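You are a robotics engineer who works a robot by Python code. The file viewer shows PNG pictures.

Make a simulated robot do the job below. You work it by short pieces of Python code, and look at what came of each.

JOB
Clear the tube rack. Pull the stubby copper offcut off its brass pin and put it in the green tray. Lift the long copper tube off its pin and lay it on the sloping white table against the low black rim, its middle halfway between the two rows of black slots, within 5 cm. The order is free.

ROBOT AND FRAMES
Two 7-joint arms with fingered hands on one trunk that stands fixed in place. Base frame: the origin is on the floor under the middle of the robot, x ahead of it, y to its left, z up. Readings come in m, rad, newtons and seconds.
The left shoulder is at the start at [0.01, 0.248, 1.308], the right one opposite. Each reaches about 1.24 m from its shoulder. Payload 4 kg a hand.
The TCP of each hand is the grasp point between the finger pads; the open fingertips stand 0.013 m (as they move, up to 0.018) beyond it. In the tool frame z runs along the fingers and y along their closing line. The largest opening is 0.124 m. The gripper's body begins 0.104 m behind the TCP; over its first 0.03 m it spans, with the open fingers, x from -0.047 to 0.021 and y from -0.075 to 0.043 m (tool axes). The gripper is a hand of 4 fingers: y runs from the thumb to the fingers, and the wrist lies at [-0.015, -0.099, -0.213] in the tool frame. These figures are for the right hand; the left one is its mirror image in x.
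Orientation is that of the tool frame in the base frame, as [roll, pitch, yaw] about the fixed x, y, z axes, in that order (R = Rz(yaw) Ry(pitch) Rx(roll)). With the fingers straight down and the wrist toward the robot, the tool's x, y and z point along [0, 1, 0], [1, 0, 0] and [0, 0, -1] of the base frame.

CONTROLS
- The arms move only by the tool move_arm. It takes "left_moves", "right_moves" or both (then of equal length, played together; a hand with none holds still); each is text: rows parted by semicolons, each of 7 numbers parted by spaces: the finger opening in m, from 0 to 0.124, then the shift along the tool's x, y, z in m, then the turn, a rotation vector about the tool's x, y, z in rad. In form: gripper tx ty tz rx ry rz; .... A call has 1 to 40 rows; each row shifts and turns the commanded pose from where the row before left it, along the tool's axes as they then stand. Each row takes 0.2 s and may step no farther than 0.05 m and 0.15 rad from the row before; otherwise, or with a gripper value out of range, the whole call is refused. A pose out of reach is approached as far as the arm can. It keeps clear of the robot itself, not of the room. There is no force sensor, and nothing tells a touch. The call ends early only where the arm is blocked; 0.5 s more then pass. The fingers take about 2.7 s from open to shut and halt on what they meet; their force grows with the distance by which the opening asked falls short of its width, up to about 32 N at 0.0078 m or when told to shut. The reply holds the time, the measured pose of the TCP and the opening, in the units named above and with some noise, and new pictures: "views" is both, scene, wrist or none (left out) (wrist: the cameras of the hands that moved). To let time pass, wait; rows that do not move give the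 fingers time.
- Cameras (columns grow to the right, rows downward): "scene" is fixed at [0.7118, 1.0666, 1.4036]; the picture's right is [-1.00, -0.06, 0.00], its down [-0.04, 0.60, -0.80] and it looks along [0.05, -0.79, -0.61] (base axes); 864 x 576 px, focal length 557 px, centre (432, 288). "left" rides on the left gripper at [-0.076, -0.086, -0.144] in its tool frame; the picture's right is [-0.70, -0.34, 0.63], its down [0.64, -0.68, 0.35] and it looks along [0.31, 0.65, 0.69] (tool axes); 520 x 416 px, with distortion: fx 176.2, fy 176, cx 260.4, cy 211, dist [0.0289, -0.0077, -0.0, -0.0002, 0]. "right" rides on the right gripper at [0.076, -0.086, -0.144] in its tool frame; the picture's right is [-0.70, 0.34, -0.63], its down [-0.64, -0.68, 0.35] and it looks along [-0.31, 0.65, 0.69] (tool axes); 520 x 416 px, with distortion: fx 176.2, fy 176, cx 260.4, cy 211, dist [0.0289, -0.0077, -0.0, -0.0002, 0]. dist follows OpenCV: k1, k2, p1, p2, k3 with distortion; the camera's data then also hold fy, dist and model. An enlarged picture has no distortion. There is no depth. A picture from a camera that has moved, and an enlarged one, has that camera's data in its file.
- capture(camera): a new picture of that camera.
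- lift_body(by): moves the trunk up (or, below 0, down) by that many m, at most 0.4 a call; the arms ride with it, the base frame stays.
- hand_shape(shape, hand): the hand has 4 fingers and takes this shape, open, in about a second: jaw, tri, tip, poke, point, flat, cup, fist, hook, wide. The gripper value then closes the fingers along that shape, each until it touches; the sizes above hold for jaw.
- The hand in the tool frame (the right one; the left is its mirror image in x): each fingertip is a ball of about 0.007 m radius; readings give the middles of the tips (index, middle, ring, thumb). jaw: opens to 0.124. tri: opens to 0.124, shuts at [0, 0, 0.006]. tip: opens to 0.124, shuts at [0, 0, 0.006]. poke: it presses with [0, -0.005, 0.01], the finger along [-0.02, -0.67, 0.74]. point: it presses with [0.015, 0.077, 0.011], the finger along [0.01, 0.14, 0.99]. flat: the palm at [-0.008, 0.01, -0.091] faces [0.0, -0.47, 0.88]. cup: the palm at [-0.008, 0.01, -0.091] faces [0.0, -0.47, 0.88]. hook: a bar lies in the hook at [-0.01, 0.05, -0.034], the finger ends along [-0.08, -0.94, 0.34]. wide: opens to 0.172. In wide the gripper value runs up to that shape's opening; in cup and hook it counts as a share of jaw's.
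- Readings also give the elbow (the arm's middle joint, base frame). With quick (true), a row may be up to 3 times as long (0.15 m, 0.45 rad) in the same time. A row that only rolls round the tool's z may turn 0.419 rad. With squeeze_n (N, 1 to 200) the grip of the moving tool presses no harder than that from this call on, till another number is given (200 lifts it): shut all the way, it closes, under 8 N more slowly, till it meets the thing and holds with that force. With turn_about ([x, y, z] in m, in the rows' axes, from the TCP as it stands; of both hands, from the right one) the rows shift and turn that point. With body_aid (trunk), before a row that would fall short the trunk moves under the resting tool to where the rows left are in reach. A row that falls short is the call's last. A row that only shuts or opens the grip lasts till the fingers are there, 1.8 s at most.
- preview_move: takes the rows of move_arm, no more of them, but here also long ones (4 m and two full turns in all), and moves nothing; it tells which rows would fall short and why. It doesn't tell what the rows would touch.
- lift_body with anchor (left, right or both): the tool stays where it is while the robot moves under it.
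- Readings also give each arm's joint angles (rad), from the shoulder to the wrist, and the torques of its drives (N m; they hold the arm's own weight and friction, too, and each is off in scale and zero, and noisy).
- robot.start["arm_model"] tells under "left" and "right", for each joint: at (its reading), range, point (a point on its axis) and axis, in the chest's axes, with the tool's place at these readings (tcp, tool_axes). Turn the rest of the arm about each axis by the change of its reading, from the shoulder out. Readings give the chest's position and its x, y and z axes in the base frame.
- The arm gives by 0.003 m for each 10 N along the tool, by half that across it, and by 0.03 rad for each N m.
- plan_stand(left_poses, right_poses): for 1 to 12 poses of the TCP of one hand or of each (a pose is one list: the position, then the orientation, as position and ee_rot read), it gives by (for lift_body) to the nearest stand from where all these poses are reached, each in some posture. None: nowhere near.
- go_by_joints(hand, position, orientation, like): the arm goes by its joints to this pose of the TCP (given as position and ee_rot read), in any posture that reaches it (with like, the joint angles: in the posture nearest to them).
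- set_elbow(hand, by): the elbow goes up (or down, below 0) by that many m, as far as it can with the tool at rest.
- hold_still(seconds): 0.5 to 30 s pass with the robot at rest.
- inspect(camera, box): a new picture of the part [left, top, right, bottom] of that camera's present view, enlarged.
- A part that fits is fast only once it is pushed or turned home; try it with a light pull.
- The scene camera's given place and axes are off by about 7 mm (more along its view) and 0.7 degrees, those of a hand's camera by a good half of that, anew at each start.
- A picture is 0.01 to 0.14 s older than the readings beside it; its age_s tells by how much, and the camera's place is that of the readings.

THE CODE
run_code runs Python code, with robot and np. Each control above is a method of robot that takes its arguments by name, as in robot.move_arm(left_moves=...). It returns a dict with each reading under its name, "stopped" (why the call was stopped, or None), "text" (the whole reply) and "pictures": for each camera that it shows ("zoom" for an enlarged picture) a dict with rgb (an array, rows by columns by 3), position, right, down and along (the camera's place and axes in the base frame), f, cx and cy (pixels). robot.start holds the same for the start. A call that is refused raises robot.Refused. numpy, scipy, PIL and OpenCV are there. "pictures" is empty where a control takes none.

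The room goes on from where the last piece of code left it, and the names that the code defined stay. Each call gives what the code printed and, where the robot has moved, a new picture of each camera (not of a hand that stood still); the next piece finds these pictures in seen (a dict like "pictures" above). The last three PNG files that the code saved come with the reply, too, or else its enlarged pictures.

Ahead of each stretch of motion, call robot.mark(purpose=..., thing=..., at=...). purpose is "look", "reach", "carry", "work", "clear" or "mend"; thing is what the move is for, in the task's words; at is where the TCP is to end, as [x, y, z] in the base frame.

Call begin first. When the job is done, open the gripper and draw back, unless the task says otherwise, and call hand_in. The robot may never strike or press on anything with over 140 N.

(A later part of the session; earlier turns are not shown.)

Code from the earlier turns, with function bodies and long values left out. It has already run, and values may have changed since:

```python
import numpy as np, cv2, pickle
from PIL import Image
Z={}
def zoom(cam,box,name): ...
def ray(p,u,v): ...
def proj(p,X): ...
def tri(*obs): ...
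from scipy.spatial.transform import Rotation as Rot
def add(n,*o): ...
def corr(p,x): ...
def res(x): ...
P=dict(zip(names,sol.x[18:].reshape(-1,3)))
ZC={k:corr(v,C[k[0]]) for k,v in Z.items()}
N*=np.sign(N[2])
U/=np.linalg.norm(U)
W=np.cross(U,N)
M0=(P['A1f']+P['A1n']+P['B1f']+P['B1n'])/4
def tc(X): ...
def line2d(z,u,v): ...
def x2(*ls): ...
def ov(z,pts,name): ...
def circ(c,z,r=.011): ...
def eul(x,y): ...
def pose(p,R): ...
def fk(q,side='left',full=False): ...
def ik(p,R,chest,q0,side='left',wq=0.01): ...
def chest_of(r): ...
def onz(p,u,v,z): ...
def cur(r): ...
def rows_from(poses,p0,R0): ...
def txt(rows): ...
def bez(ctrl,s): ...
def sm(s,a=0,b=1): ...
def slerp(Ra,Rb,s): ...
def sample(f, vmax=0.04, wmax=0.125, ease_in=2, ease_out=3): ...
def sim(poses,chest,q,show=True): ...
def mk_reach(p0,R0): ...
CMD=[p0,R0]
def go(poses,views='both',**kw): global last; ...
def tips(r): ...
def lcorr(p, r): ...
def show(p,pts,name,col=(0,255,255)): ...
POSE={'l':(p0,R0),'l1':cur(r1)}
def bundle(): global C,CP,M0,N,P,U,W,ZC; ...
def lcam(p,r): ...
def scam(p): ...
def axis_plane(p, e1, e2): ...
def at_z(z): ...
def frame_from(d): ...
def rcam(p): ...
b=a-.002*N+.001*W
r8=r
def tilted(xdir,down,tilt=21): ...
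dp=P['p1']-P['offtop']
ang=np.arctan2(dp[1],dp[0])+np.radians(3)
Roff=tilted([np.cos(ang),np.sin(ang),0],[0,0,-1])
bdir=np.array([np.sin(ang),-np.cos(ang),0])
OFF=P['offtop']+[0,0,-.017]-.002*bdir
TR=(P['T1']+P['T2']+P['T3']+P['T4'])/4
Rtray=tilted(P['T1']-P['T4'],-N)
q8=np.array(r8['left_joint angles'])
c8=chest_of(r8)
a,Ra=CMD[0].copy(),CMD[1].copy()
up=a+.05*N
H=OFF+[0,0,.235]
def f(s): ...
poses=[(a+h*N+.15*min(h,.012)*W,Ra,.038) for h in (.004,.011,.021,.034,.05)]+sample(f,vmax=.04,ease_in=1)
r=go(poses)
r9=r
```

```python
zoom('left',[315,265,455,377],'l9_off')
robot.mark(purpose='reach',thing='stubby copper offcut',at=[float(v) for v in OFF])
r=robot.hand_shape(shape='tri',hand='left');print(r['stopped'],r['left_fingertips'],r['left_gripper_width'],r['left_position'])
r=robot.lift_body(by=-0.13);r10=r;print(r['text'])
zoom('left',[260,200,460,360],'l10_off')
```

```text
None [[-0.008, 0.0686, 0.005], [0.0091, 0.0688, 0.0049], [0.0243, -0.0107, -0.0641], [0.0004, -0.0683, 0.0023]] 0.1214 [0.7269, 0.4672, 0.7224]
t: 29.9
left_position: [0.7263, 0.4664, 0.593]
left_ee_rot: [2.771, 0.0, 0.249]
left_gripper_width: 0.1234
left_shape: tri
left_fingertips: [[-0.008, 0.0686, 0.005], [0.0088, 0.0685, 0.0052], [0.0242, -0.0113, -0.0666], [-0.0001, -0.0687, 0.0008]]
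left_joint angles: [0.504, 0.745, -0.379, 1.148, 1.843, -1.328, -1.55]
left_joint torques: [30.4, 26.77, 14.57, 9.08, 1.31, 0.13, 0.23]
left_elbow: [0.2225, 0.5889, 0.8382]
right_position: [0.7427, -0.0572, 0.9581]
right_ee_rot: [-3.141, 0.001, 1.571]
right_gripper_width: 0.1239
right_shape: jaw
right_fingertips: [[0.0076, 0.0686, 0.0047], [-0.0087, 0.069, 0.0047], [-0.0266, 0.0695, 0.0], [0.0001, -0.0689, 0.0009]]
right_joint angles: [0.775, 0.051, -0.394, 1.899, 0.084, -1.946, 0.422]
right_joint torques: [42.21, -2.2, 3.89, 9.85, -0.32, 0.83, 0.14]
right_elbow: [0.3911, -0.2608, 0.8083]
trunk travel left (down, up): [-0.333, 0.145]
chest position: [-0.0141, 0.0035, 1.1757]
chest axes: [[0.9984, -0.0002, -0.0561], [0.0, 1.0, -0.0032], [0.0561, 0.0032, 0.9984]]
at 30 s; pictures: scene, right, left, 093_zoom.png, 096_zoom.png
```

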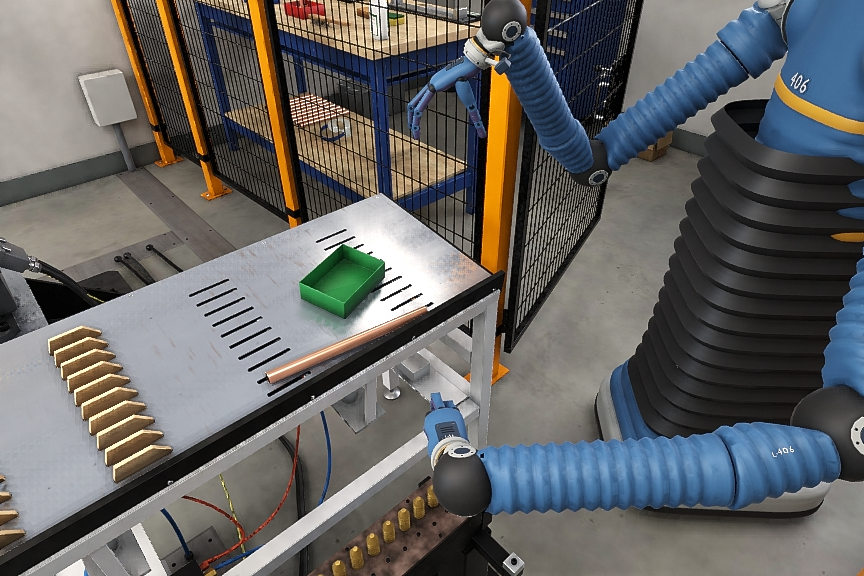

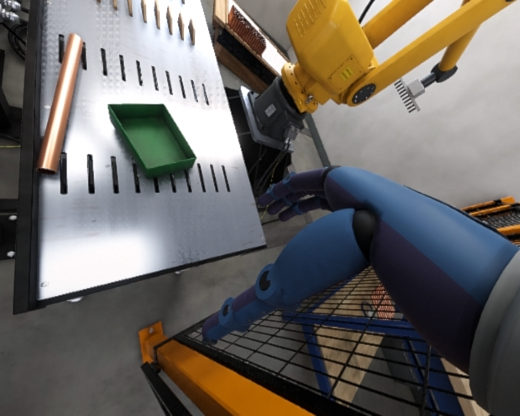

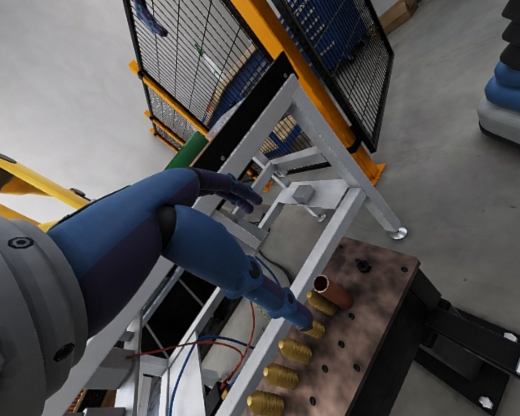

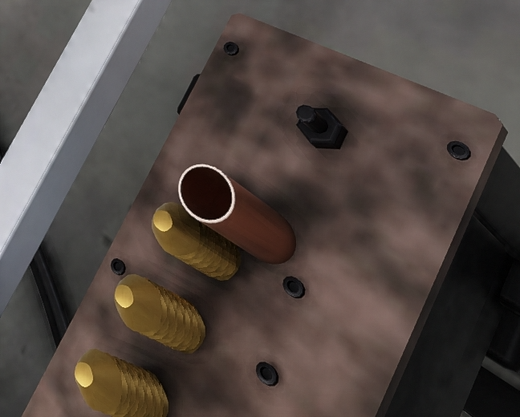

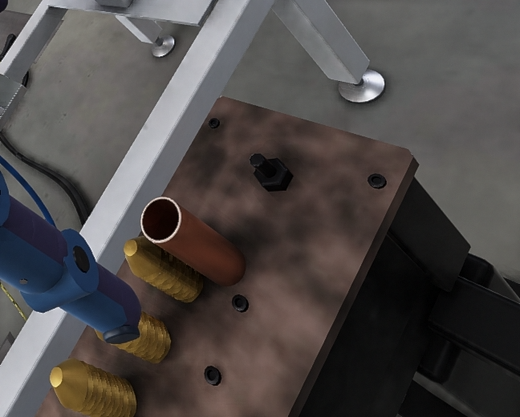

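```python
POSE['l9']=cur(r9);POSE['l10']=cur(r10)
for n,a_,b_ in [('offtop',(207,193),(161,219)),('p1',(162,220),(131,247)),('p2',(123,296),None),('p3',(83,374),(56,376)),('sc1',(231,48),(214,122)),('sc2',(458,150),(376,180)),('sc3',(294,286),(239,302)),('sc4',(117,266),None),('bolt',(304,112),(256,159))]:
    add(n,('l9_off',*a_))
    if b_: add(n,('l10_off',*b_))
bundle()
for n in ('offtop','p1','p2','sc1','sc3'): print(n,P[n])
pts=circ(P['offtop'],P['offtop'][2],.0108)+circ(P['offtop'],.4415,.0108)
show(ZC['l10_off'],pts+list(tips(r10)),'a.png');show(ZC['l9_off'],pts,'b.png')
print(CP['l10'],CP['l9'])
```

```text
{'s': array([ 0.0011,  0.0021, -0.0029, -0.0042, -0.0071, -0.0059]), 'l': array([-0.0037,  0.0008,  0.0029,  0.0037,  0.0022,  0.004 ]), 'r': array([ 0.0025, -0.0025, -0.0036, -0.0039,  0.0003, -0.0092])} {'l': array([-0.0001, -0.0005,  0.    , -0.0003, -0.0002,  0.0001]), 'l1': array([-0.0002,  0.0008, -0.0005, -0.0005, -0.0004,  0.0013]), 'l6': array([-0.0007, -0.0002,  0.0008,  0.0008,  0.0002, -0.0027]), 'l9': array([ 0.0004,  0.0002, -0.    , -0.0005, -0.0006,  0.002 ]), 'l10': array([-0.0001, -0.    ,  0.0005, -0.0005,  0.    ,  0.0007])} 0.4015041432282733 1.5019783664341202
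N [-0.0939  0.0943  0.9911] U [ 0.7057  0.7085 -0.0005] M0 [0.9007 0.303  0.6835]
offtop [0.7275 0.4676 0.5001]
p1 [0.7515 0.472  0.492 ]
p2 [0.7763 0.4967 0.4917]
sc1 [0.7112 0.3833 0.442 ]
sc3 [0.7247 0.4873 0.4426]
[-0.0001 -0.      0.0005 -0.0005  0.      0.0007] [ 0.0004  0.0002 -0.     -0.0005 -0.0006  0.002 ]
at 30 s; pictures: a.png, b.png
```

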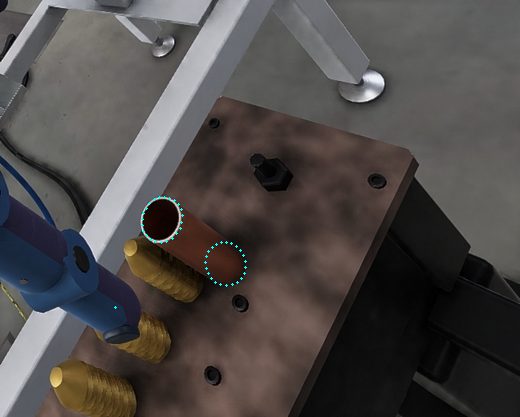

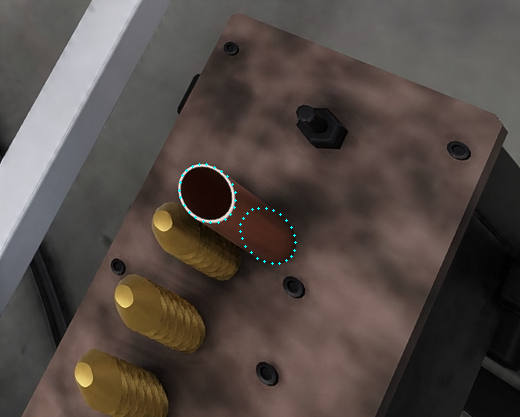

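```python
CMD[0],CMD[1]=cur(r10)
OFF=P['offtop']+[0,0,-.019]-.002*bdir
a,Ra=CMD[0].copy(),CMD[1].copy()
ss=[.06,.17,.31,.46,.61,.75,.87,.95,1.0]
gs=np.linspace(.115,.048,9)
poses=[(a+(OFF-a)*np.array([min(1,1.6*s),min(1,1.6*s),s]),slerp(Ra,Roff,min(1,1.6*s)),g) for s,g in zip(ss,gs)]
robot.mark(purpose='reach',thing='stubby copper offcut',at=[float(v) for v in OFF])
r=go(poses);r11=r
zoom('left',[215,180,345,284],'l11_off')
p,R=cur(r);print('offtop in tool',R.T@(P['offtop']-p),[np.round(t-P['offtop'],4) for t in tips(r)])
show(lcam(Z['l11_off'],r),pts+list(tips(r)),'a.png')
```

```text
stopped None rows 9 err [ 0.0003  0.0019 -0.0018] [ 0.0045  0.0022 -0.004 ]
t: 32.2
left_position: [0.7273, 0.4714, 0.4793]
left_ee_rot: [2.78, 0.001, 0.247]
left_gripper_width: 0.0509
left_shape: tri
left_fingertips: [[-0.0098, 0.0317, 0.0056], [0.0093, 0.0316, 0.0059], [0.0242, -0.0113, -0.0666], [-0.0004, -0.0349, 0.0062]]
left_joint angles: [0.546, 0.625, -0.391, 0.859, 1.799, -1.34, -1.773]
left_joint torques: [30.85, 25.02, 12.28, 9.45, 1.29, 0.03, 0.28]
left_elbow: [0.2525, 0.5398, 0.8141]
left joints allow a turn about the tool's z of: [1.396, -4.538]
trunk travel left (down, up): [-0.333, 0.145]
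chest position: [-0.0135, 0.0029, 1.1747]
chest axes: [[0.9984, -0.0002, -0.0567], [0.0, 1.0, -0.003], [0.0567, 0.003, 0.9984]]
offtop in tool [-0.0008  0.0109 -0.0181] [array([-0.0019, -0.0292, -0.0148]), array([ 0.0166, -0.0246, -0.0152]), array([0.015 , 0.0428, 0.0375]), array([-0.008 ,  0.0332, -0.039 ])]
at 32 s; pictures: scene, left, a.png
```

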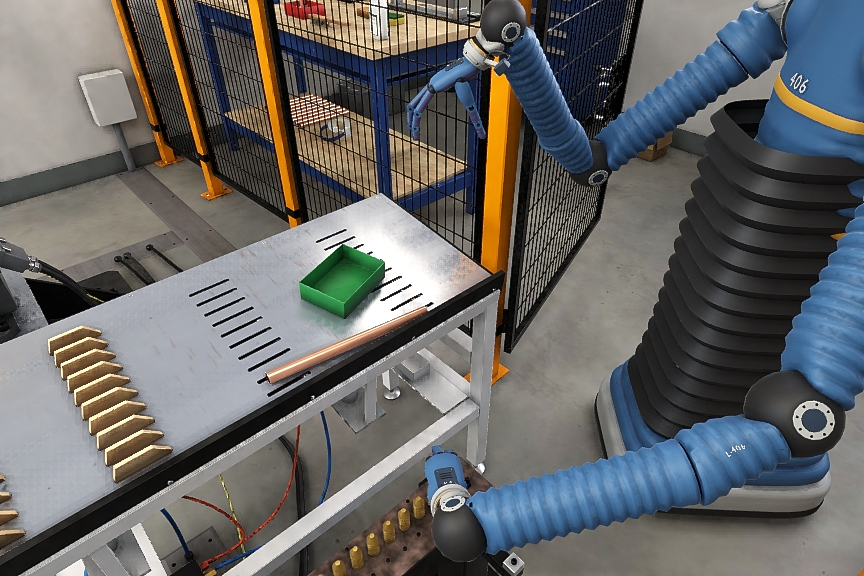

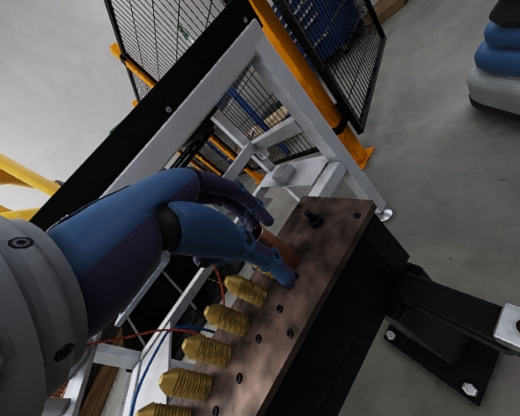

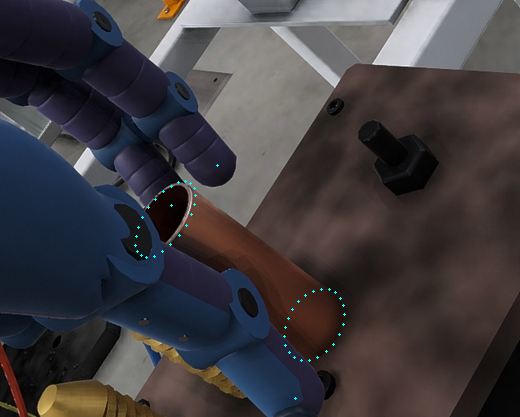

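```python
a=CMD[0]+.0015*bdir
r=go([(a,Roff,.04),(a,Roff,0.0)]);r12=r
zoom('left',[215,180,345,284],'l12_off')
p,R=cur(r);print([np.round(t-P['offtop'],4) for t in tips(r)])
show(lcam(Z['l12_off'],r),pts+list(tips(r)),'a.png')
```

```text
stopped None rows 2 err [ 0.0008  0.002  -0.0024] [ 0.0045  0.0022 -0.004 ]
t: 34.2
left_position: [0.7282, 0.4701, 0.4787]
left_ee_rot: [2.78, 0.001, 0.247]
left_gripper_width: 0.0143
left_shape: tri
left_fingertips: [[-0.0097, 0.0159, 0.0043], [0.0079, 0.0186, 0.0054], [0.0241, -0.0088, -0.074], [0.0008, -0.0126, 0.007]]
left_joint angles: [0.548, 0.623, -0.393, 0.857, 1.798, -1.34, -1.773]
left_joint torques: [31.62, 24.35, 11.98, 9.16, 1.38, -0.15, 0.21]
left_elbow: [0.2543, 0.5403, 0.8133]
left joints allow a turn about the tool's z of: [1.396, -4.538]
trunk travel left (down, up): [-0.333, 0.145]
chest position: [-0.0135, 0.0029, 1.1747]
chest axes: [[0.9984, -0.0002, -0.0568], [0.0, 1.0, -0.003], [0.0568, 0.003, 0.9984]]
[array([-0.0047, -0.0157, -0.0198]), array([ 0.0131, -0.0143, -0.0199]), array([0.0157, 0.0418, 0.0447]), array([-0.0008,  0.0117, -0.0324])]
at 34 s; pictures: scene, left, a.png
```

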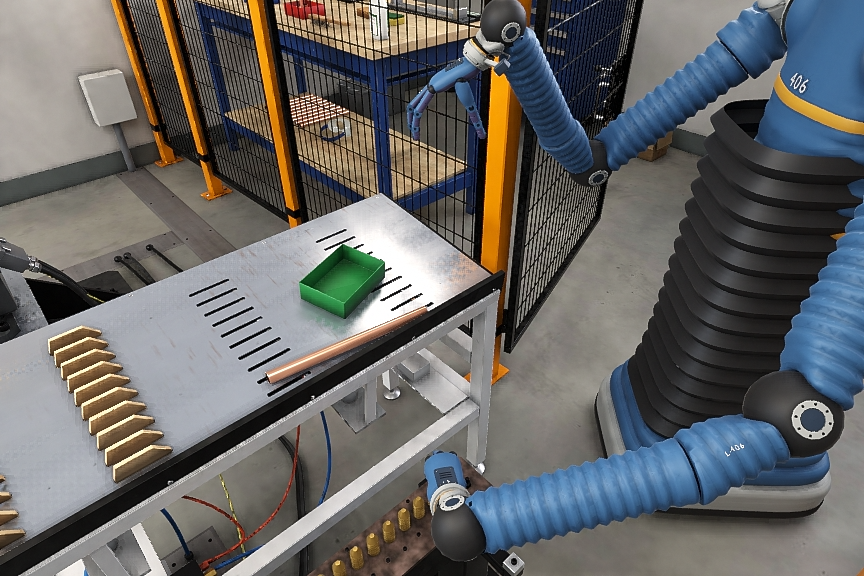

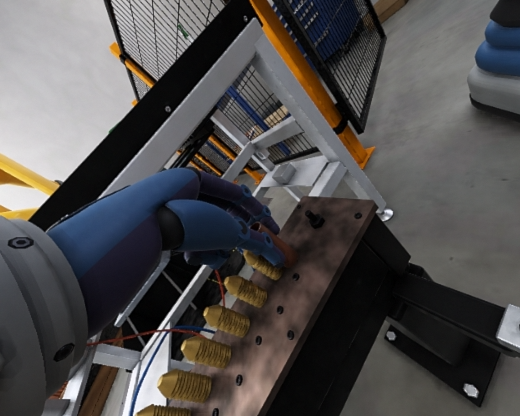

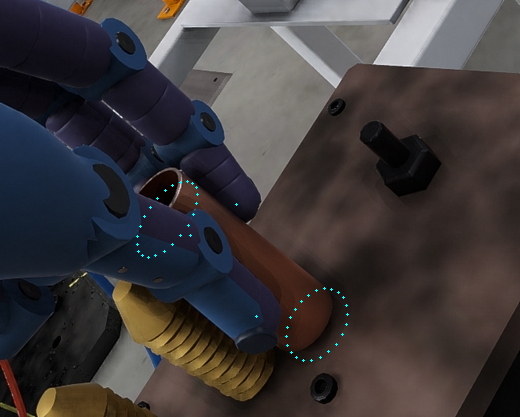

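```python
a=CMD[0].copy()
robot.mark(purpose='work',thing='stubby copper offcut',at=[float(v) for v in a+[0,0,.075]])
r=go([(a+[0,0,h],Roff,0.0) for h in (.005,.013,.024,.037,.051,.065,.075)]);r13=r
zoom('left',[215,180,345,284],'l13_off');zoom('scene',[390,400,534,540],'s13_off')
```

```text
stopped None rows 7 err [ 0.0001  0.0006 -0.0013] [ 0.004   0.0041 -0.004 ]
t: 36.1
left_position: [0.7275, 0.4687, 0.5548]
left_ee_rot: [2.78, 0.003, 0.247]
left_gripper_width: 0.0149
left_shape: tri
left_fingertips: [[-0.0107, 0.0165, 0.0046], [0.0111, 0.0162, 0.004], [0.024, -0.0069, -0.0801], [-0.0019, -0.0125, 0.0076]]
left_joint angles: [0.511, 0.705, -0.375, 1.065, 1.815, -1.335, -1.614]
left_joint torques: [31.03, 25.87, 14.36, 9.49, 1.51, -0.04, 0.19]
left_elbow: [0.2298, 0.5756, 0.8261]
left joints allow a turn about the tool's z of: [1.571, -4.189]
trunk travel left (down, up): [-0.333, 0.145]
chest position: [-0.0136, 0.0031, 1.1744]
chest axes: [[0.9984, -0.0002, -0.0569], [0.0, 1.0, -0.0031], [0.0569, 0.0031, 0.9984]]
at 36 s; pictures: scene, left, 105_zoom.png, 106_zoom.png
```

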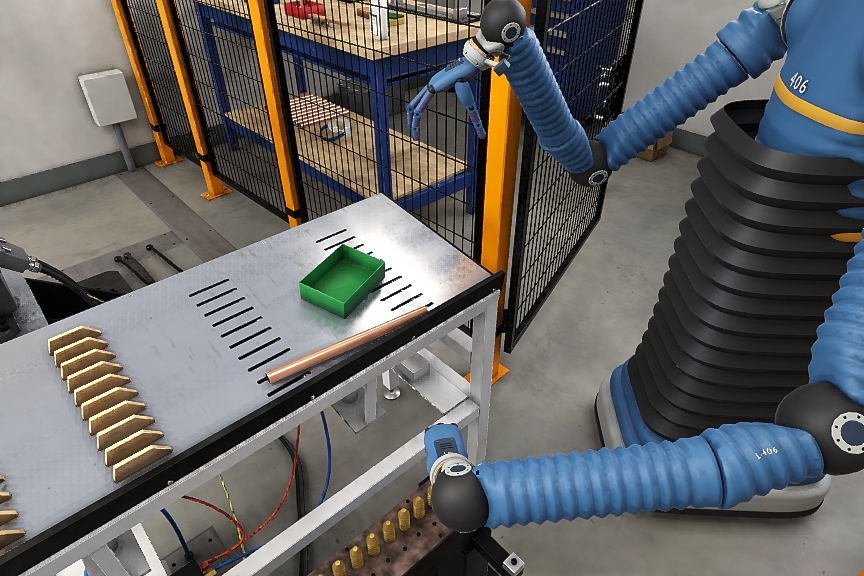

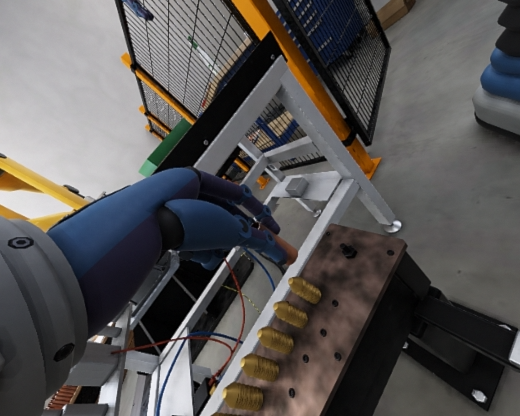

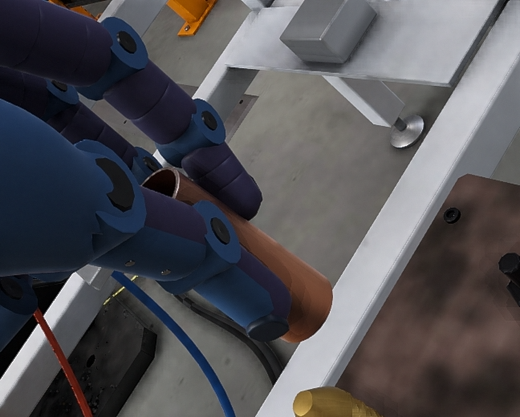

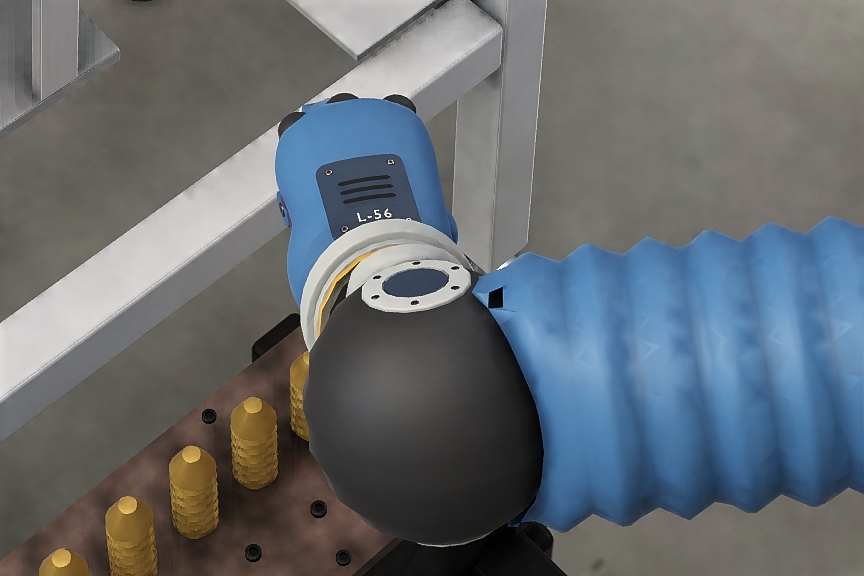

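```python
zoom('left',[255,210,415,338],'l13_rack')
show(lcam(Z['l13_rack'],r13),circ(P['offtop'],.4415,.0108)+[P[k] for k in ('p1','p2','p3','sc1','sc3')],'a.png')
Image.fromarray(Z['l13_rack']['rgb']).resize((1040,834),Image.BICUBIC).save('b.png')
```

```text
at 36 s; pictures: a.png, b.png
```

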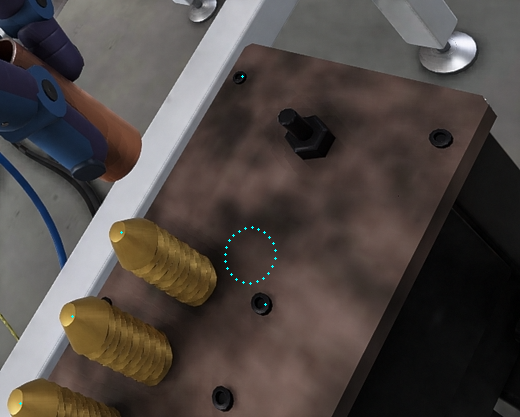

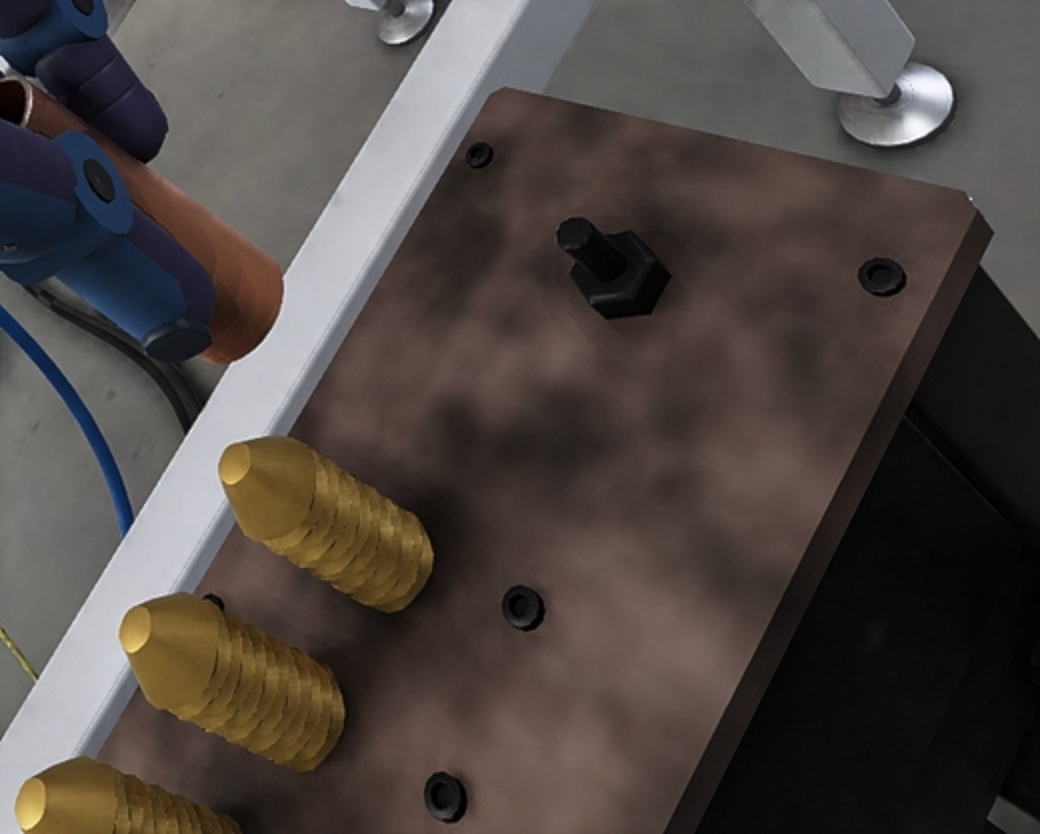

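```python
p,R=cur(r13)
def circ3(c,ax,r=.0108):
    e1=np.cross(ax,[1,0,0]);e1/=np.linalg.norm(e1);e2=np.cross(ax,e1)
    return [c+r*(np.cos(t)*e1+np.sin(t)*e2) for t in np.linspace(0,6.28,30)]
bot=p+.004*bdir+[0,0,-.0335];top=bot+[0,0,.0585]
show(lcam(Z['l13_off'],r13),circ3(bot,np.array([0,0,1.]))+circ3(top,np.array([0,0,1.])),'a.png')
botT=R.T@(bot-p)
TR=(P['T1']+P['T2']+P['T3']+P['T4'])/4
floor=TR-(tc(TR)[2]-.003)*N
a40=np.radians(40)
Rtray=tilted([np.cos(a40),np.sin(a40),0],-N)
DROP=floor+.003*N-Rtray@botT
a,Ra=CMD[0].copy(),CMD[1].copy()
hov=DROP+.055*N
f=lambda s:(bez([a,a+[0,0,.26],hov+.10*N-.16*W,hov+.05*N-.0*W,hov],s),slerp(Ra,Rtray,sm(s,.1,.9)),0.0)
poses=sample(f,vmax=.042)
for p_,R_,g in poses: print(np.round(tc(p_),3),'bottom',np.round(tc(p_+R_@botT),3),'knuckle',np.round(tc(p_+R_@[0,.065,-.04]),3))
print(tc(DROP),tc(floor))
print(robot.preview_move(left_moves=txt(rows_from(poses+[(DROP,Rtray,0)],*CMD)))['text'])
```

```text
[-0.005 -0.252 -0.081] bottom [-0.007 -0.253 -0.114] knuckle [-0.029 -0.205 -0.026]
[-0.006 -0.247 -0.054] bottom [-0.008 -0.248 -0.087] knuckle [-0.03  -0.199  0.001]
[-0.008 -0.235 -0.014] bottom [-0.01  -0.236 -0.048] knuckle [-0.032 -0.187  0.041]
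[-0.011 -0.218  0.023] bottom [-0.013 -0.219 -0.01 ] knuckle [-0.035 -0.171  0.078]
[-0.016 -0.196  0.058] bottom [-0.018 -0.197  0.024] knuckle [-0.039 -0.149  0.113]
[-0.022 -0.169  0.088] bottom [-0.024 -0.169  0.054] knuckle [-0.044 -0.121  0.143]
[-0.029 -0.137  0.113] bottom [-0.031 -0.137  0.079] knuckle [-0.05  -0.089  0.169]
[-0.037 -0.101  0.132] bottom [-0.039 -0.1    0.098] knuckle [-0.055 -0.053  0.188]
[-0.044 -0.062  0.145] bottom [-0.046 -0.061  0.111] knuckle [-0.06  -0.014  0.202]
[-0.051 -0.022  0.151] bottom [-0.053 -0.02   0.118] knuckle [-0.064  0.026  0.209]
[-0.058  0.019  0.152] bottom [-0.059  0.021  0.119] knuckle [-0.068  0.066  0.211]
[-0.063  0.059  0.147] bottom [-0.064  0.063  0.114] knuckle [-0.07   0.106  0.207]
[-0.067  0.099  0.135] bottom [-0.067  0.103  0.102] knuckle [-0.072  0.145  0.196]
[-0.069  0.125  0.12 ] bottom [-0.069  0.13   0.087] knuckle [-0.073  0.172  0.181]
[-0.069  0.139  0.104] bottom [-0.069  0.143  0.071] knuckle [-0.073  0.185  0.165]
[-0.069  0.141  0.094] bottom [-0.069  0.145  0.061] knuckle [-0.073  0.187  0.155]
[-0.0692  0.141   0.0395] [-0.0694  0.1452  0.003 ]
every row is in reach
left fingertips at the last pose, as now bent (base frame): [[0.95, 0.14, 0.741], [0.967, 0.155, 0.742], [0.938, 0.208, 0.806], [0.942, 0.164, 0.726]]
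at 36 s; pictures: scene, a.png
```

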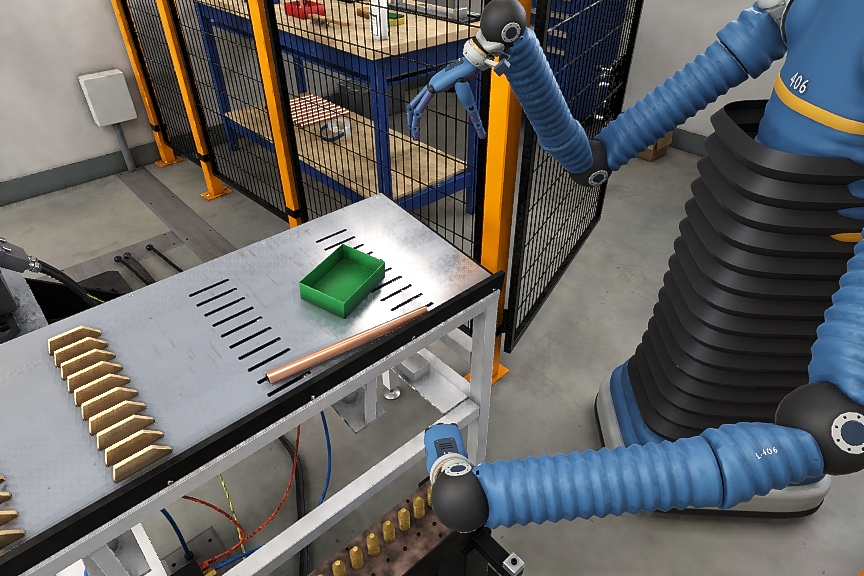

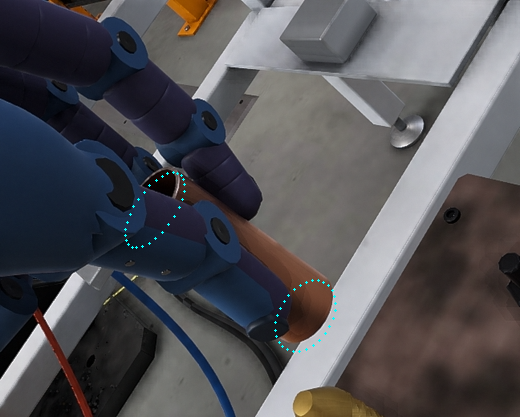

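```python
hov=DROP+.02*N
f=lambda s:(bez([a,a+[0,0,.26],hov+.14*N-.16*W,hov+.11*N,hov],s),slerp(Ra,Rtray,sm(s,.1,.85)),0.0)
poses=sample(f,vmax=.042)
print([np.round(tc(p_+R_@botT),3).tolist() for p_,R_,g in poses[-8:]])
robot.mark(purpose='carry',thing='stubby copper offcut',at=[float(v) for v in DROP])
r=go(poses);r14=r
zoom('left',[215,180,345,284],'l14_off');zoom('right',[90,80,210,176],'r14_off')
p,R=cur(r);b_=p+R@botT;print(tc(b_))
show(rcam(Z['r14_off']),circ3(b_,N)+circ3(b_+.0585*N,N)+[P[k] for k in ('T1','T2','T3','T4')],'a.png')
show(lcam(Z['l14_off'],r),circ3(b_,N)+circ3(b_+.0585*N,N)+[P[k] for k in ('T1','T2','T3','T4')],'b.png')
```

```text
[[-0.051, -0.028, 0.123], [-0.057, 0.013, 0.125], [-0.062, 0.053, 0.12], [-0.066, 0.092, 0.107], [-0.069, 0.125, 0.082], [-0.069, 0.14, 0.056], [-0.069, 0.145, 0.036], [-0.069, 0.145, 0.026]]
stopped None rows 17 err [-0.0004  0.0011 -0.0033] [ 0.005   0.0033 -0.0016]
t: 40.1
left_position: [0.945, 0.1621, 0.7579]
left_ee_rot: [2.648, -0.012, 0.698]
left_gripper_width: 0.0151
left_shape: tri
left_fingertips: [[-0.0091, 0.0162, 0.0046], [0.0103, 0.0162, 0.0052], [0.024, -0.0069, -0.0801], [-0.0046, -0.0127, 0.0067]]
left_joint angles: [0.796, 0.417, -0.531, 1.246, 1.356, -0.82, -0.784]
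left_joint torques: [41.07, 9.96, 13.68, 11.99, 0.88, 1.12, 0.25]
left_elbow: [0.3697, 0.4407, 0.8411]
left joints allow a turn about the tool's z of: [2.269, -4.189]
trunk travel left (down, up): [-0.333, 0.145]
chest position: [-0.0121, 0.0017, 1.1748]
chest axes: [[0.9984, -0.0003, -0.0572], [0.0002, 1.0, -0.0015], [0.0572, 0.0015, 0.9984]]
[-0.0688  0.1435  0.0228]
at 40 s; pictures: scene, left, a.png, b.png
```

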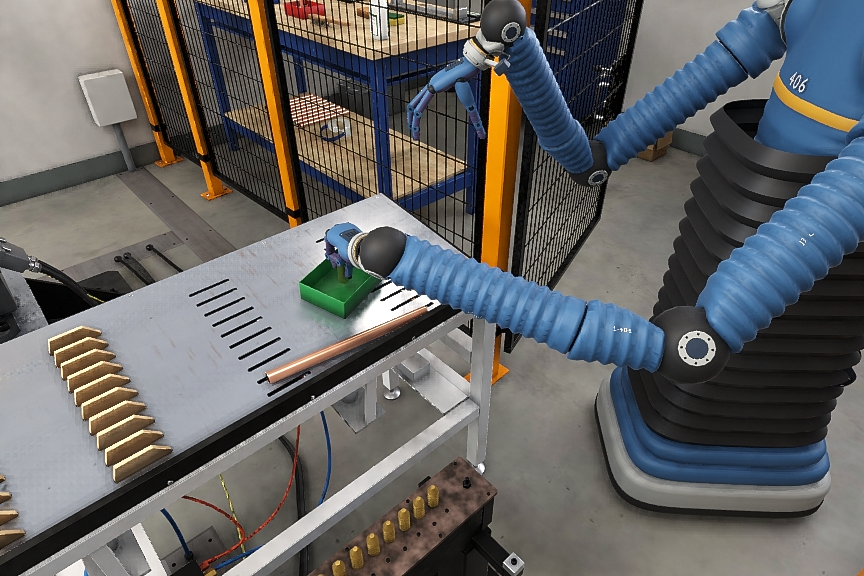

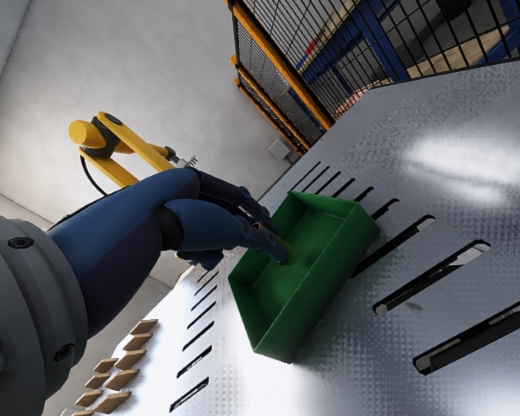

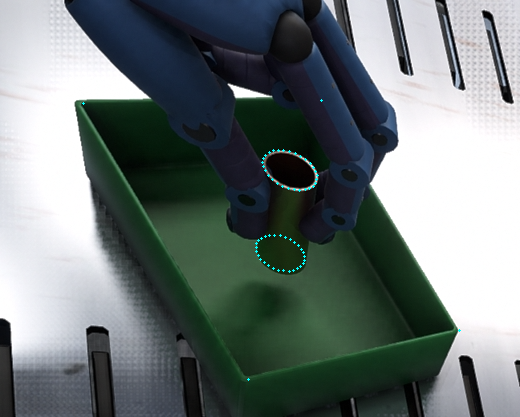

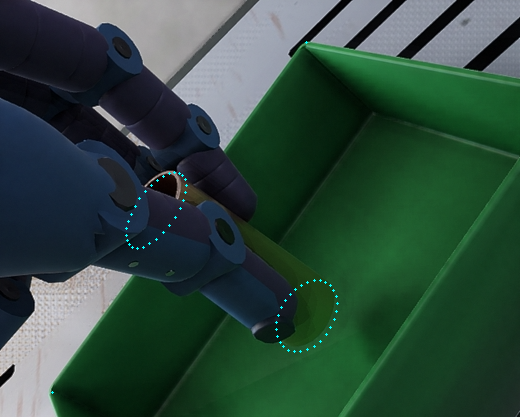

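```python
a=CMD[0].copy()
poses=[(a-h*N,Rtray,0.0) for h in (.008,.015,.0185)]+[(a-.0185*N,Rtray,g) for g in (.012,.02,.03,.042)]
robot.mark(purpose='carry',thing='stubby copper offcut',at=[float(v) for v in DROP])
r=go(poses);r15=r
zoom('left',[215,180,345,284],'l15_off');zoom('right',[90,80,210,176],'r15_off');zoom('right',[20,20,130,190],'r15_tube')
```

```text
stopped None rows 7 err [ 0.0006 -0.0005 -0.0024] [ 0.005   0.0033 -0.0016]
t: 42.5
left_position: [0.9477, 0.1587, 0.7405]
left_ee_rot: [2.648, -0.012, 0.698]
left_gripper_width: 0.0426
left_shape: tri
left_fingertips: [[-0.0085, 0.0284, 0.0049], [0.0088, 0.0278, 0.0047], [0.024, -0.0112, -0.0674], [-0.001, -0.0298, 0.0068]]
left_joint angles: [0.785, 0.403, -0.529, 1.216, 1.367, -0.806, -0.82]
left_joint torques: [41.78, 10.18, 12.68, 11.6, 0.95, 0.96, 0.26]
left_elbow: [0.3694, 0.4349, 0.834]
left joints allow a turn about the tool's z of: [2.269, -4.189]
trunk travel left (down, up): [-0.333, 0.145]
chest position: [-0.0121, 0.0017, 1.1747]
chest axes: [[0.9984, -0.0001, -0.0572], [0.0, 1.0, -0.0015], [0.0572, 0.0015, 0.9984]]
at 42 s; pictures: scene, left, 116_zoom.png, 117_zoom.png, 118_zoom.png
```

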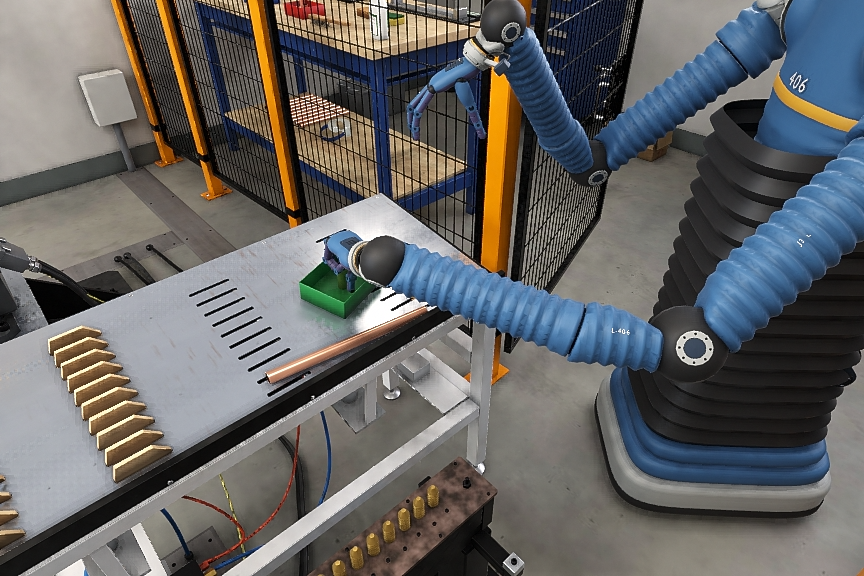

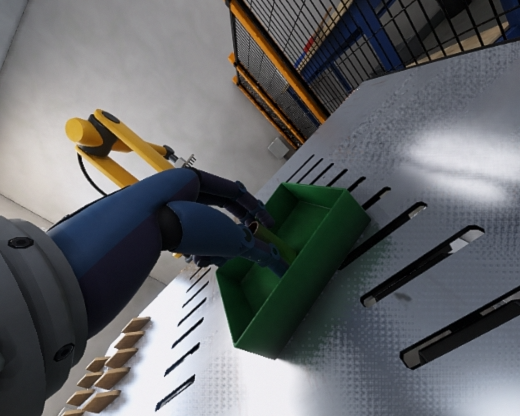

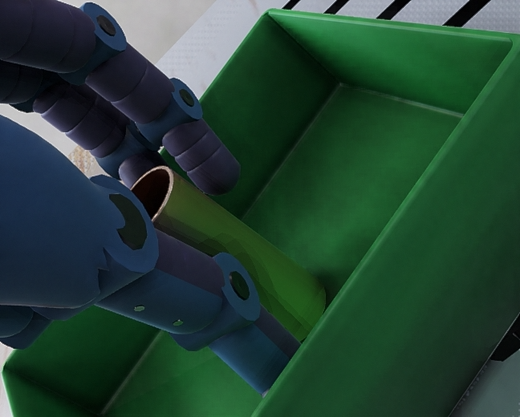

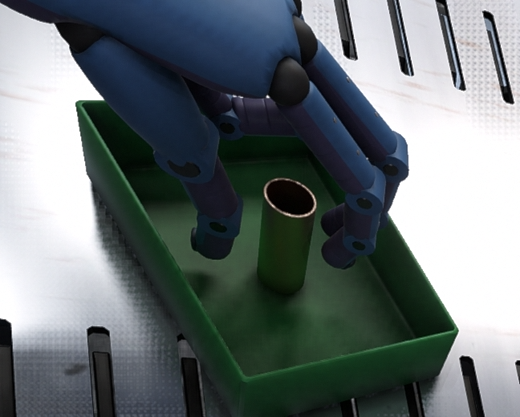

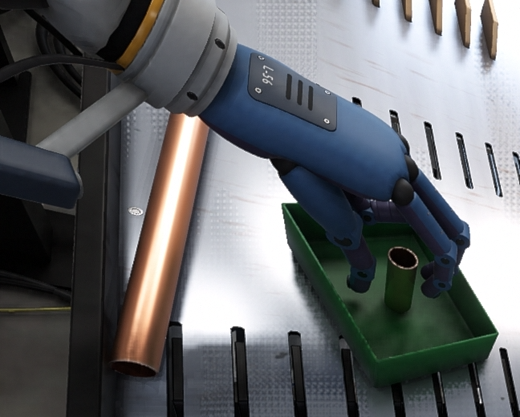

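```python
def onn(p,u,v,n):
    o,d=ray(p,u,v);return o+d*((M0+n*N-o)@N)/(d@N)
far=tc(onn(scam(Z['s9_tube']),124,441,.0108));near=tc(onn(rcam(Z['r15_tube']),135,366,.0108));print(far,near)
up_=.09;wt=np.interp(up_,[near[0],far[0]],[near[1],far[1]]);print('tube w at push',wt)
thumbT=np.array(r15['left_fingertips'][3]);err=cur(r15)[0]-CMD[0]
def tcp_for(u,w,n): return M0+u*U+w*W+n*N-Rtray@thumbT-err
a=CMD[0].copy()
start=tcp_for(up_,wt+.0108+.009+.011,.013)
upp=a+.05*N
f=lambda s:(bez([upp,upp+.045*N,start+.11*N,start],s),Rtray,.042)
poses=[(a+h*N,Rtray,.042) for h in (.008,.025,.05)]+sample(f,vmax=.035,ease_in=0,ease_out=3)
for p_,R_,g in poses: print('thumb',np.round(tc(p_+err+R_@thumbT),3),'index',np.round(tc(p_+err+R_@[-.0085,.028,.005]),3))
print(robot.preview_move(left_moves=txt(rows_from(poses+[(tcp_for(up_,0,.013),Rtray,.042)],*CMD)))['text'])
```

```text
[0.1743 0.0256 0.0108] [-0.1511 -0.0184  0.0108]
tube w at push 0.014210164890757566
thumb [-0.068  0.116  0.029] index [-0.08   0.169  0.052]
thumb [-0.068  0.116  0.046] index [-0.08   0.169  0.069]
thumb [-0.068  0.116  0.071] index [-0.08   0.169  0.094]
thumb [-0.05   0.108  0.094] index [-0.062  0.161  0.116]
thumb [-0.023  0.096  0.101] index [-0.035  0.148  0.124]
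thumb [0.006 0.083 0.101] index [-0.006  0.135  0.123]
thumb [0.034 0.07  0.094] index [0.022 0.123 0.117]
thumb [0.059 0.059 0.08 ] index [0.047 0.111 0.103]
thumb [0.079 0.05  0.058] index [0.067 0.102 0.08 ]
thumb [0.087 0.046 0.036] index [0.075 0.099 0.059]
thumb [0.09  0.045 0.021] index [0.078 0.098 0.043]
thumb [0.09  0.045 0.013] index [0.078 0.097 0.035]
every row is in reach
left fingertips at the last pose, as now bent (base frame): [[0.989, 0.326, 0.725], [1.003, 0.337, 0.725], [0.97, 0.399, 0.77], [0.965, 0.369, 0.696]]
at 42 s; pictures: scene
```

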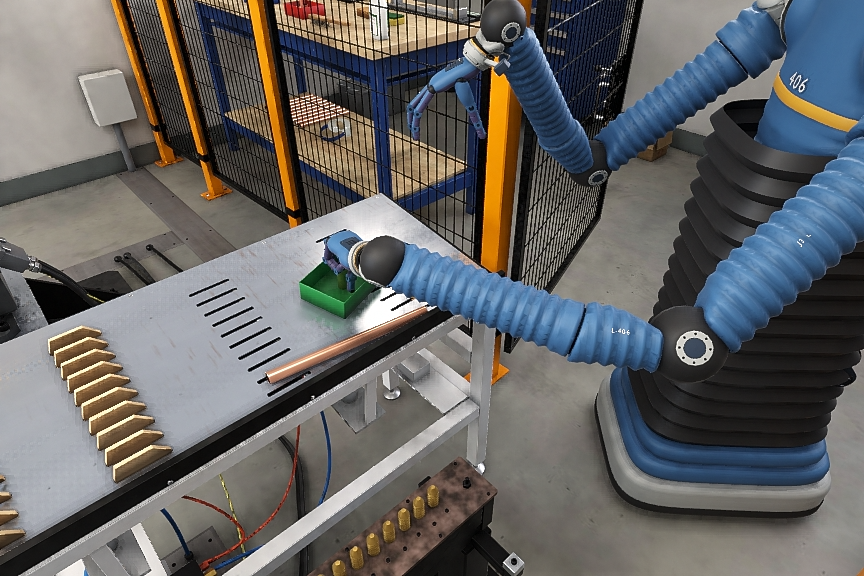

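```python
robot.mark(purpose='clear',thing='stubby copper offcut',at=[float(v) for v in a+.055*N])
r=go([(a+h*N,Rtray,.042) for h in (.008,.024,.043,.055)],views='none')
upp=CMD[0].copy()
f=lambda s:(bez([upp,upp+.03*N+.02*U,start+.10*N,start],s),Rtray,.042)
robot.mark(purpose='mend',thing='long copper tube',at=[float(v) for v in start])
r=go(sample(f,vmax=.035,ease_in=1,ease_out=3));r16=r
print([tc(t) for t in tips(r)])
zoom('left',[215,180,365,300],'l16_t');zoom('right',[20,10,170,190],'r16_t');zoom('scene',[240,270,450,410],'s16_t')
```

```text
stopped None rows 4 err [ 0.0007  0.0007 -0.0036] [ 0.005   0.0033 -0.0016]
t: 43.6
left_position: [0.9426, 0.1651, 0.7938]
left_ee_rot: [2.648, -0.012, 0.698]
left_gripper_width: 0.0428
left_shape: tri
left_fingertips: [[-0.0085, 0.0284, 0.0049], [0.0088, 0.0278, 0.0047], [0.024, -0.0112, -0.0674], [-0.001, -0.0298, 0.0068]]
left_joint angles: [0.819, 0.447, -0.539, 1.299, 1.34, -0.841, -0.712]
left_joint torques: [41.86, 10.31, 14.51, 11.13, 0.97, 0.9, 0.19]
left_elbow: [0.373, 0.4559, 0.8497]
left joints allow a turn about the tool's z of: [2.443, -4.363]
trunk travel left (down, up): [-0.333, 0.145]
chest position: [-0.0128, 0.0012, 1.1747]
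chest axes: [[0.9983, -0.0001, -0.0578], [0.0, 1.0, -0.0016], [0.0578, 0.0016, 0.9983]]
stopped None rows 9 err [ 0.0018  0.0006 -0.0034] [ 0.005   0.0033 -0.0016]
t: 45.9
left_position: [1.0112, 0.3206, 0.7216]
left_ee_rot: [2.648, -0.012, 0.698]
left_gripper_width: 0.0429
left_shape: tri
left_fingertips: [[-0.0085, 0.0284, 0.0049], [0.0088, 0.0278, 0.0047], [0.024, -0.0112, -0.0674], [-0.001, -0.0298, 0.0068]]
left_joint angles: [0.93, 0.403, -0.391, 0.787, 1.581, -0.974, -1.243]
left_joint torques: [45.68, 11.1, 9.96, 12.19, 1.13, 0.57, 0.24]
left_elbow: [0.4148, 0.4379, 0.8911]
left joints allow a turn about the tool's z of: [0.524, -3.142]
trunk travel left (down, up): [-0.333, 0.145]
chest position: [-0.0124, 0.0017, 1.1747]
chest axes: [[0.9983, -0.0001, -0.0581], [0.0, 1.0, -0.002], [0.0581, 0.002, 0.9983]]
[array([0.0794, 0.0977, 0.0345]), array([0.0967, 0.0987, 0.0345]), array([0.1174, 0.0384, 0.0882]), array([0.0917, 0.0448, 0.0122])]
at 46 s; pictures: scene, left, 124_zoom.png, 125_zoom.png, 126_zoom.png
```

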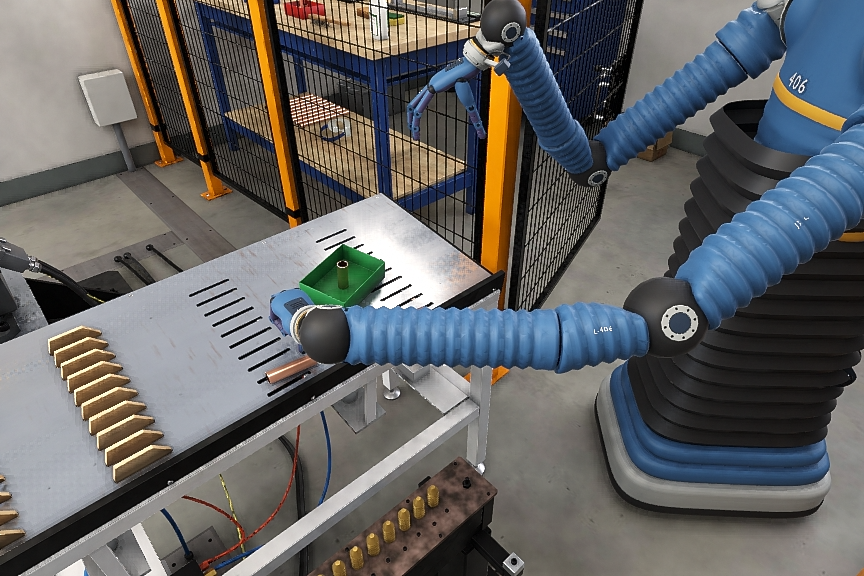

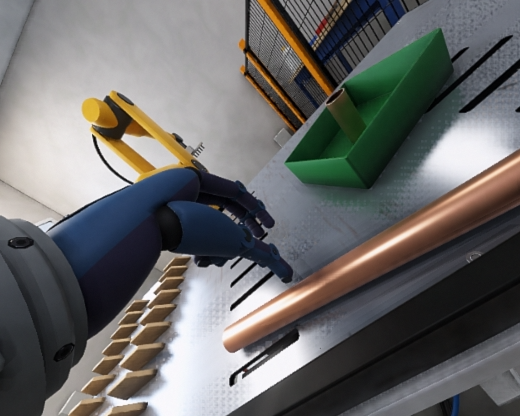

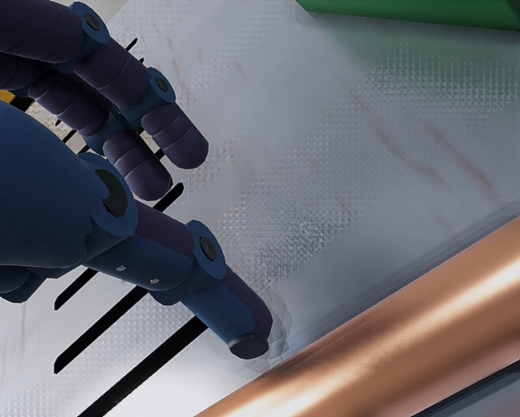

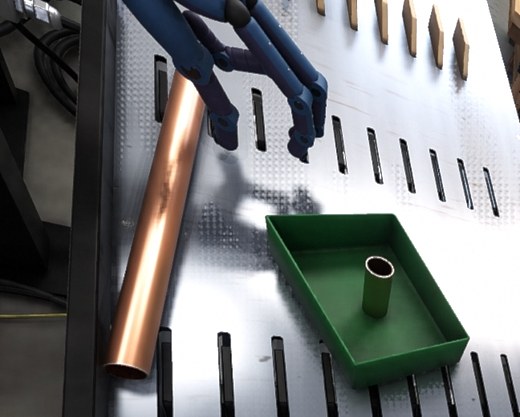

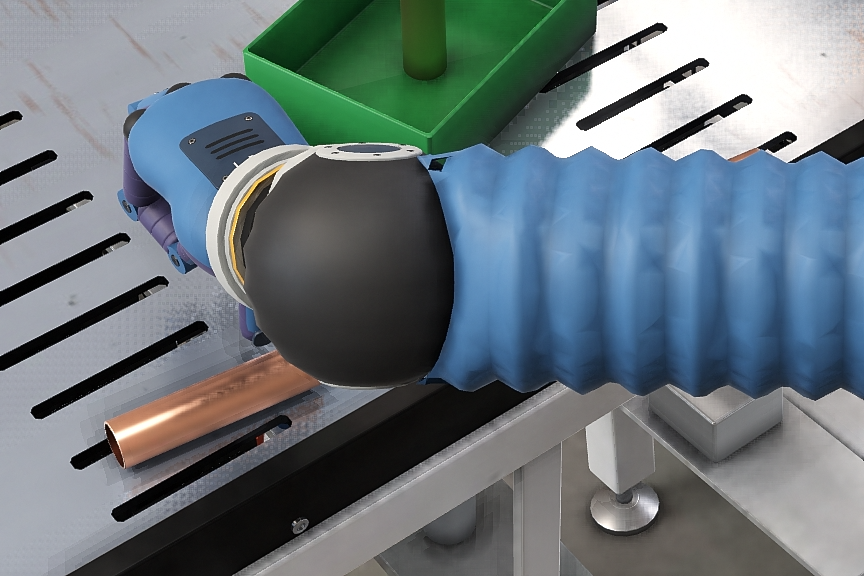

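```python
a=CMD[0].copy()
robot.mark(purpose='mend',thing='long copper tube',at=[float(v) for v in a-.0435*W])
r=go([(a-h*W+.0005*N,Rtray,.042) for h in (.006,.013,.02,.027,.033,.038,.0415,.0435)]);r17=r
print([tc(t) for t in tips(r)])
zoom('left',[200,180,400,380],'l17_t');zoom('right',[20,10,170,190],'r17_t');zoom('scene',[240,270,450,410],'s17_t')
```

```text
stopped None rows 8 err [ 0.0023  0.0021 -0.0021] [ 0.005   0.0033 -0.0016]
t: 47.8
left_position: [0.9811, 0.3526, 0.7176]
left_ee_rot: [2.648, -0.012, 0.698]
left_gripper_width: 0.0425
left_shape: tri
left_fingertips: [[-0.0085, 0.0284, 0.0049], [0.0088, 0.0278, 0.0047], [0.024, -0.0112, -0.0674], [0.0005, -0.0284, 0.0074]]
left_joint angles: [0.862, 0.471, -0.391, 0.894, 1.613, -0.977, -1.215]
left_joint torques: [42.64, 14.8, 11.49, 11.84, 1.25, 0.28, 0.2]
left_elbow: [0.3849, 0.4712, 0.8768]
left joints allow a turn about the tool's z of: [0.698, -3.491]
trunk travel left (down, up): [-0.333, 0.145]
chest position: [-0.0121, 0.004, 1.1742]
chest axes: [[0.9983, -0.0002, -0.0576], [0.0001, 1.0, -0.0022], [0.0576, 0.0022, 0.9983]]
[array([0.0808, 0.0537, 0.0364]), array([0.0981, 0.0546, 0.0364]), array([ 0.1188, -0.0057,  0.0901]), array([0.0945, 0.0024, 0.014 ])]
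at 48 s; pictures: scene, left, 129_zoom.png, 130_zoom.png, 131_zoom.png
```

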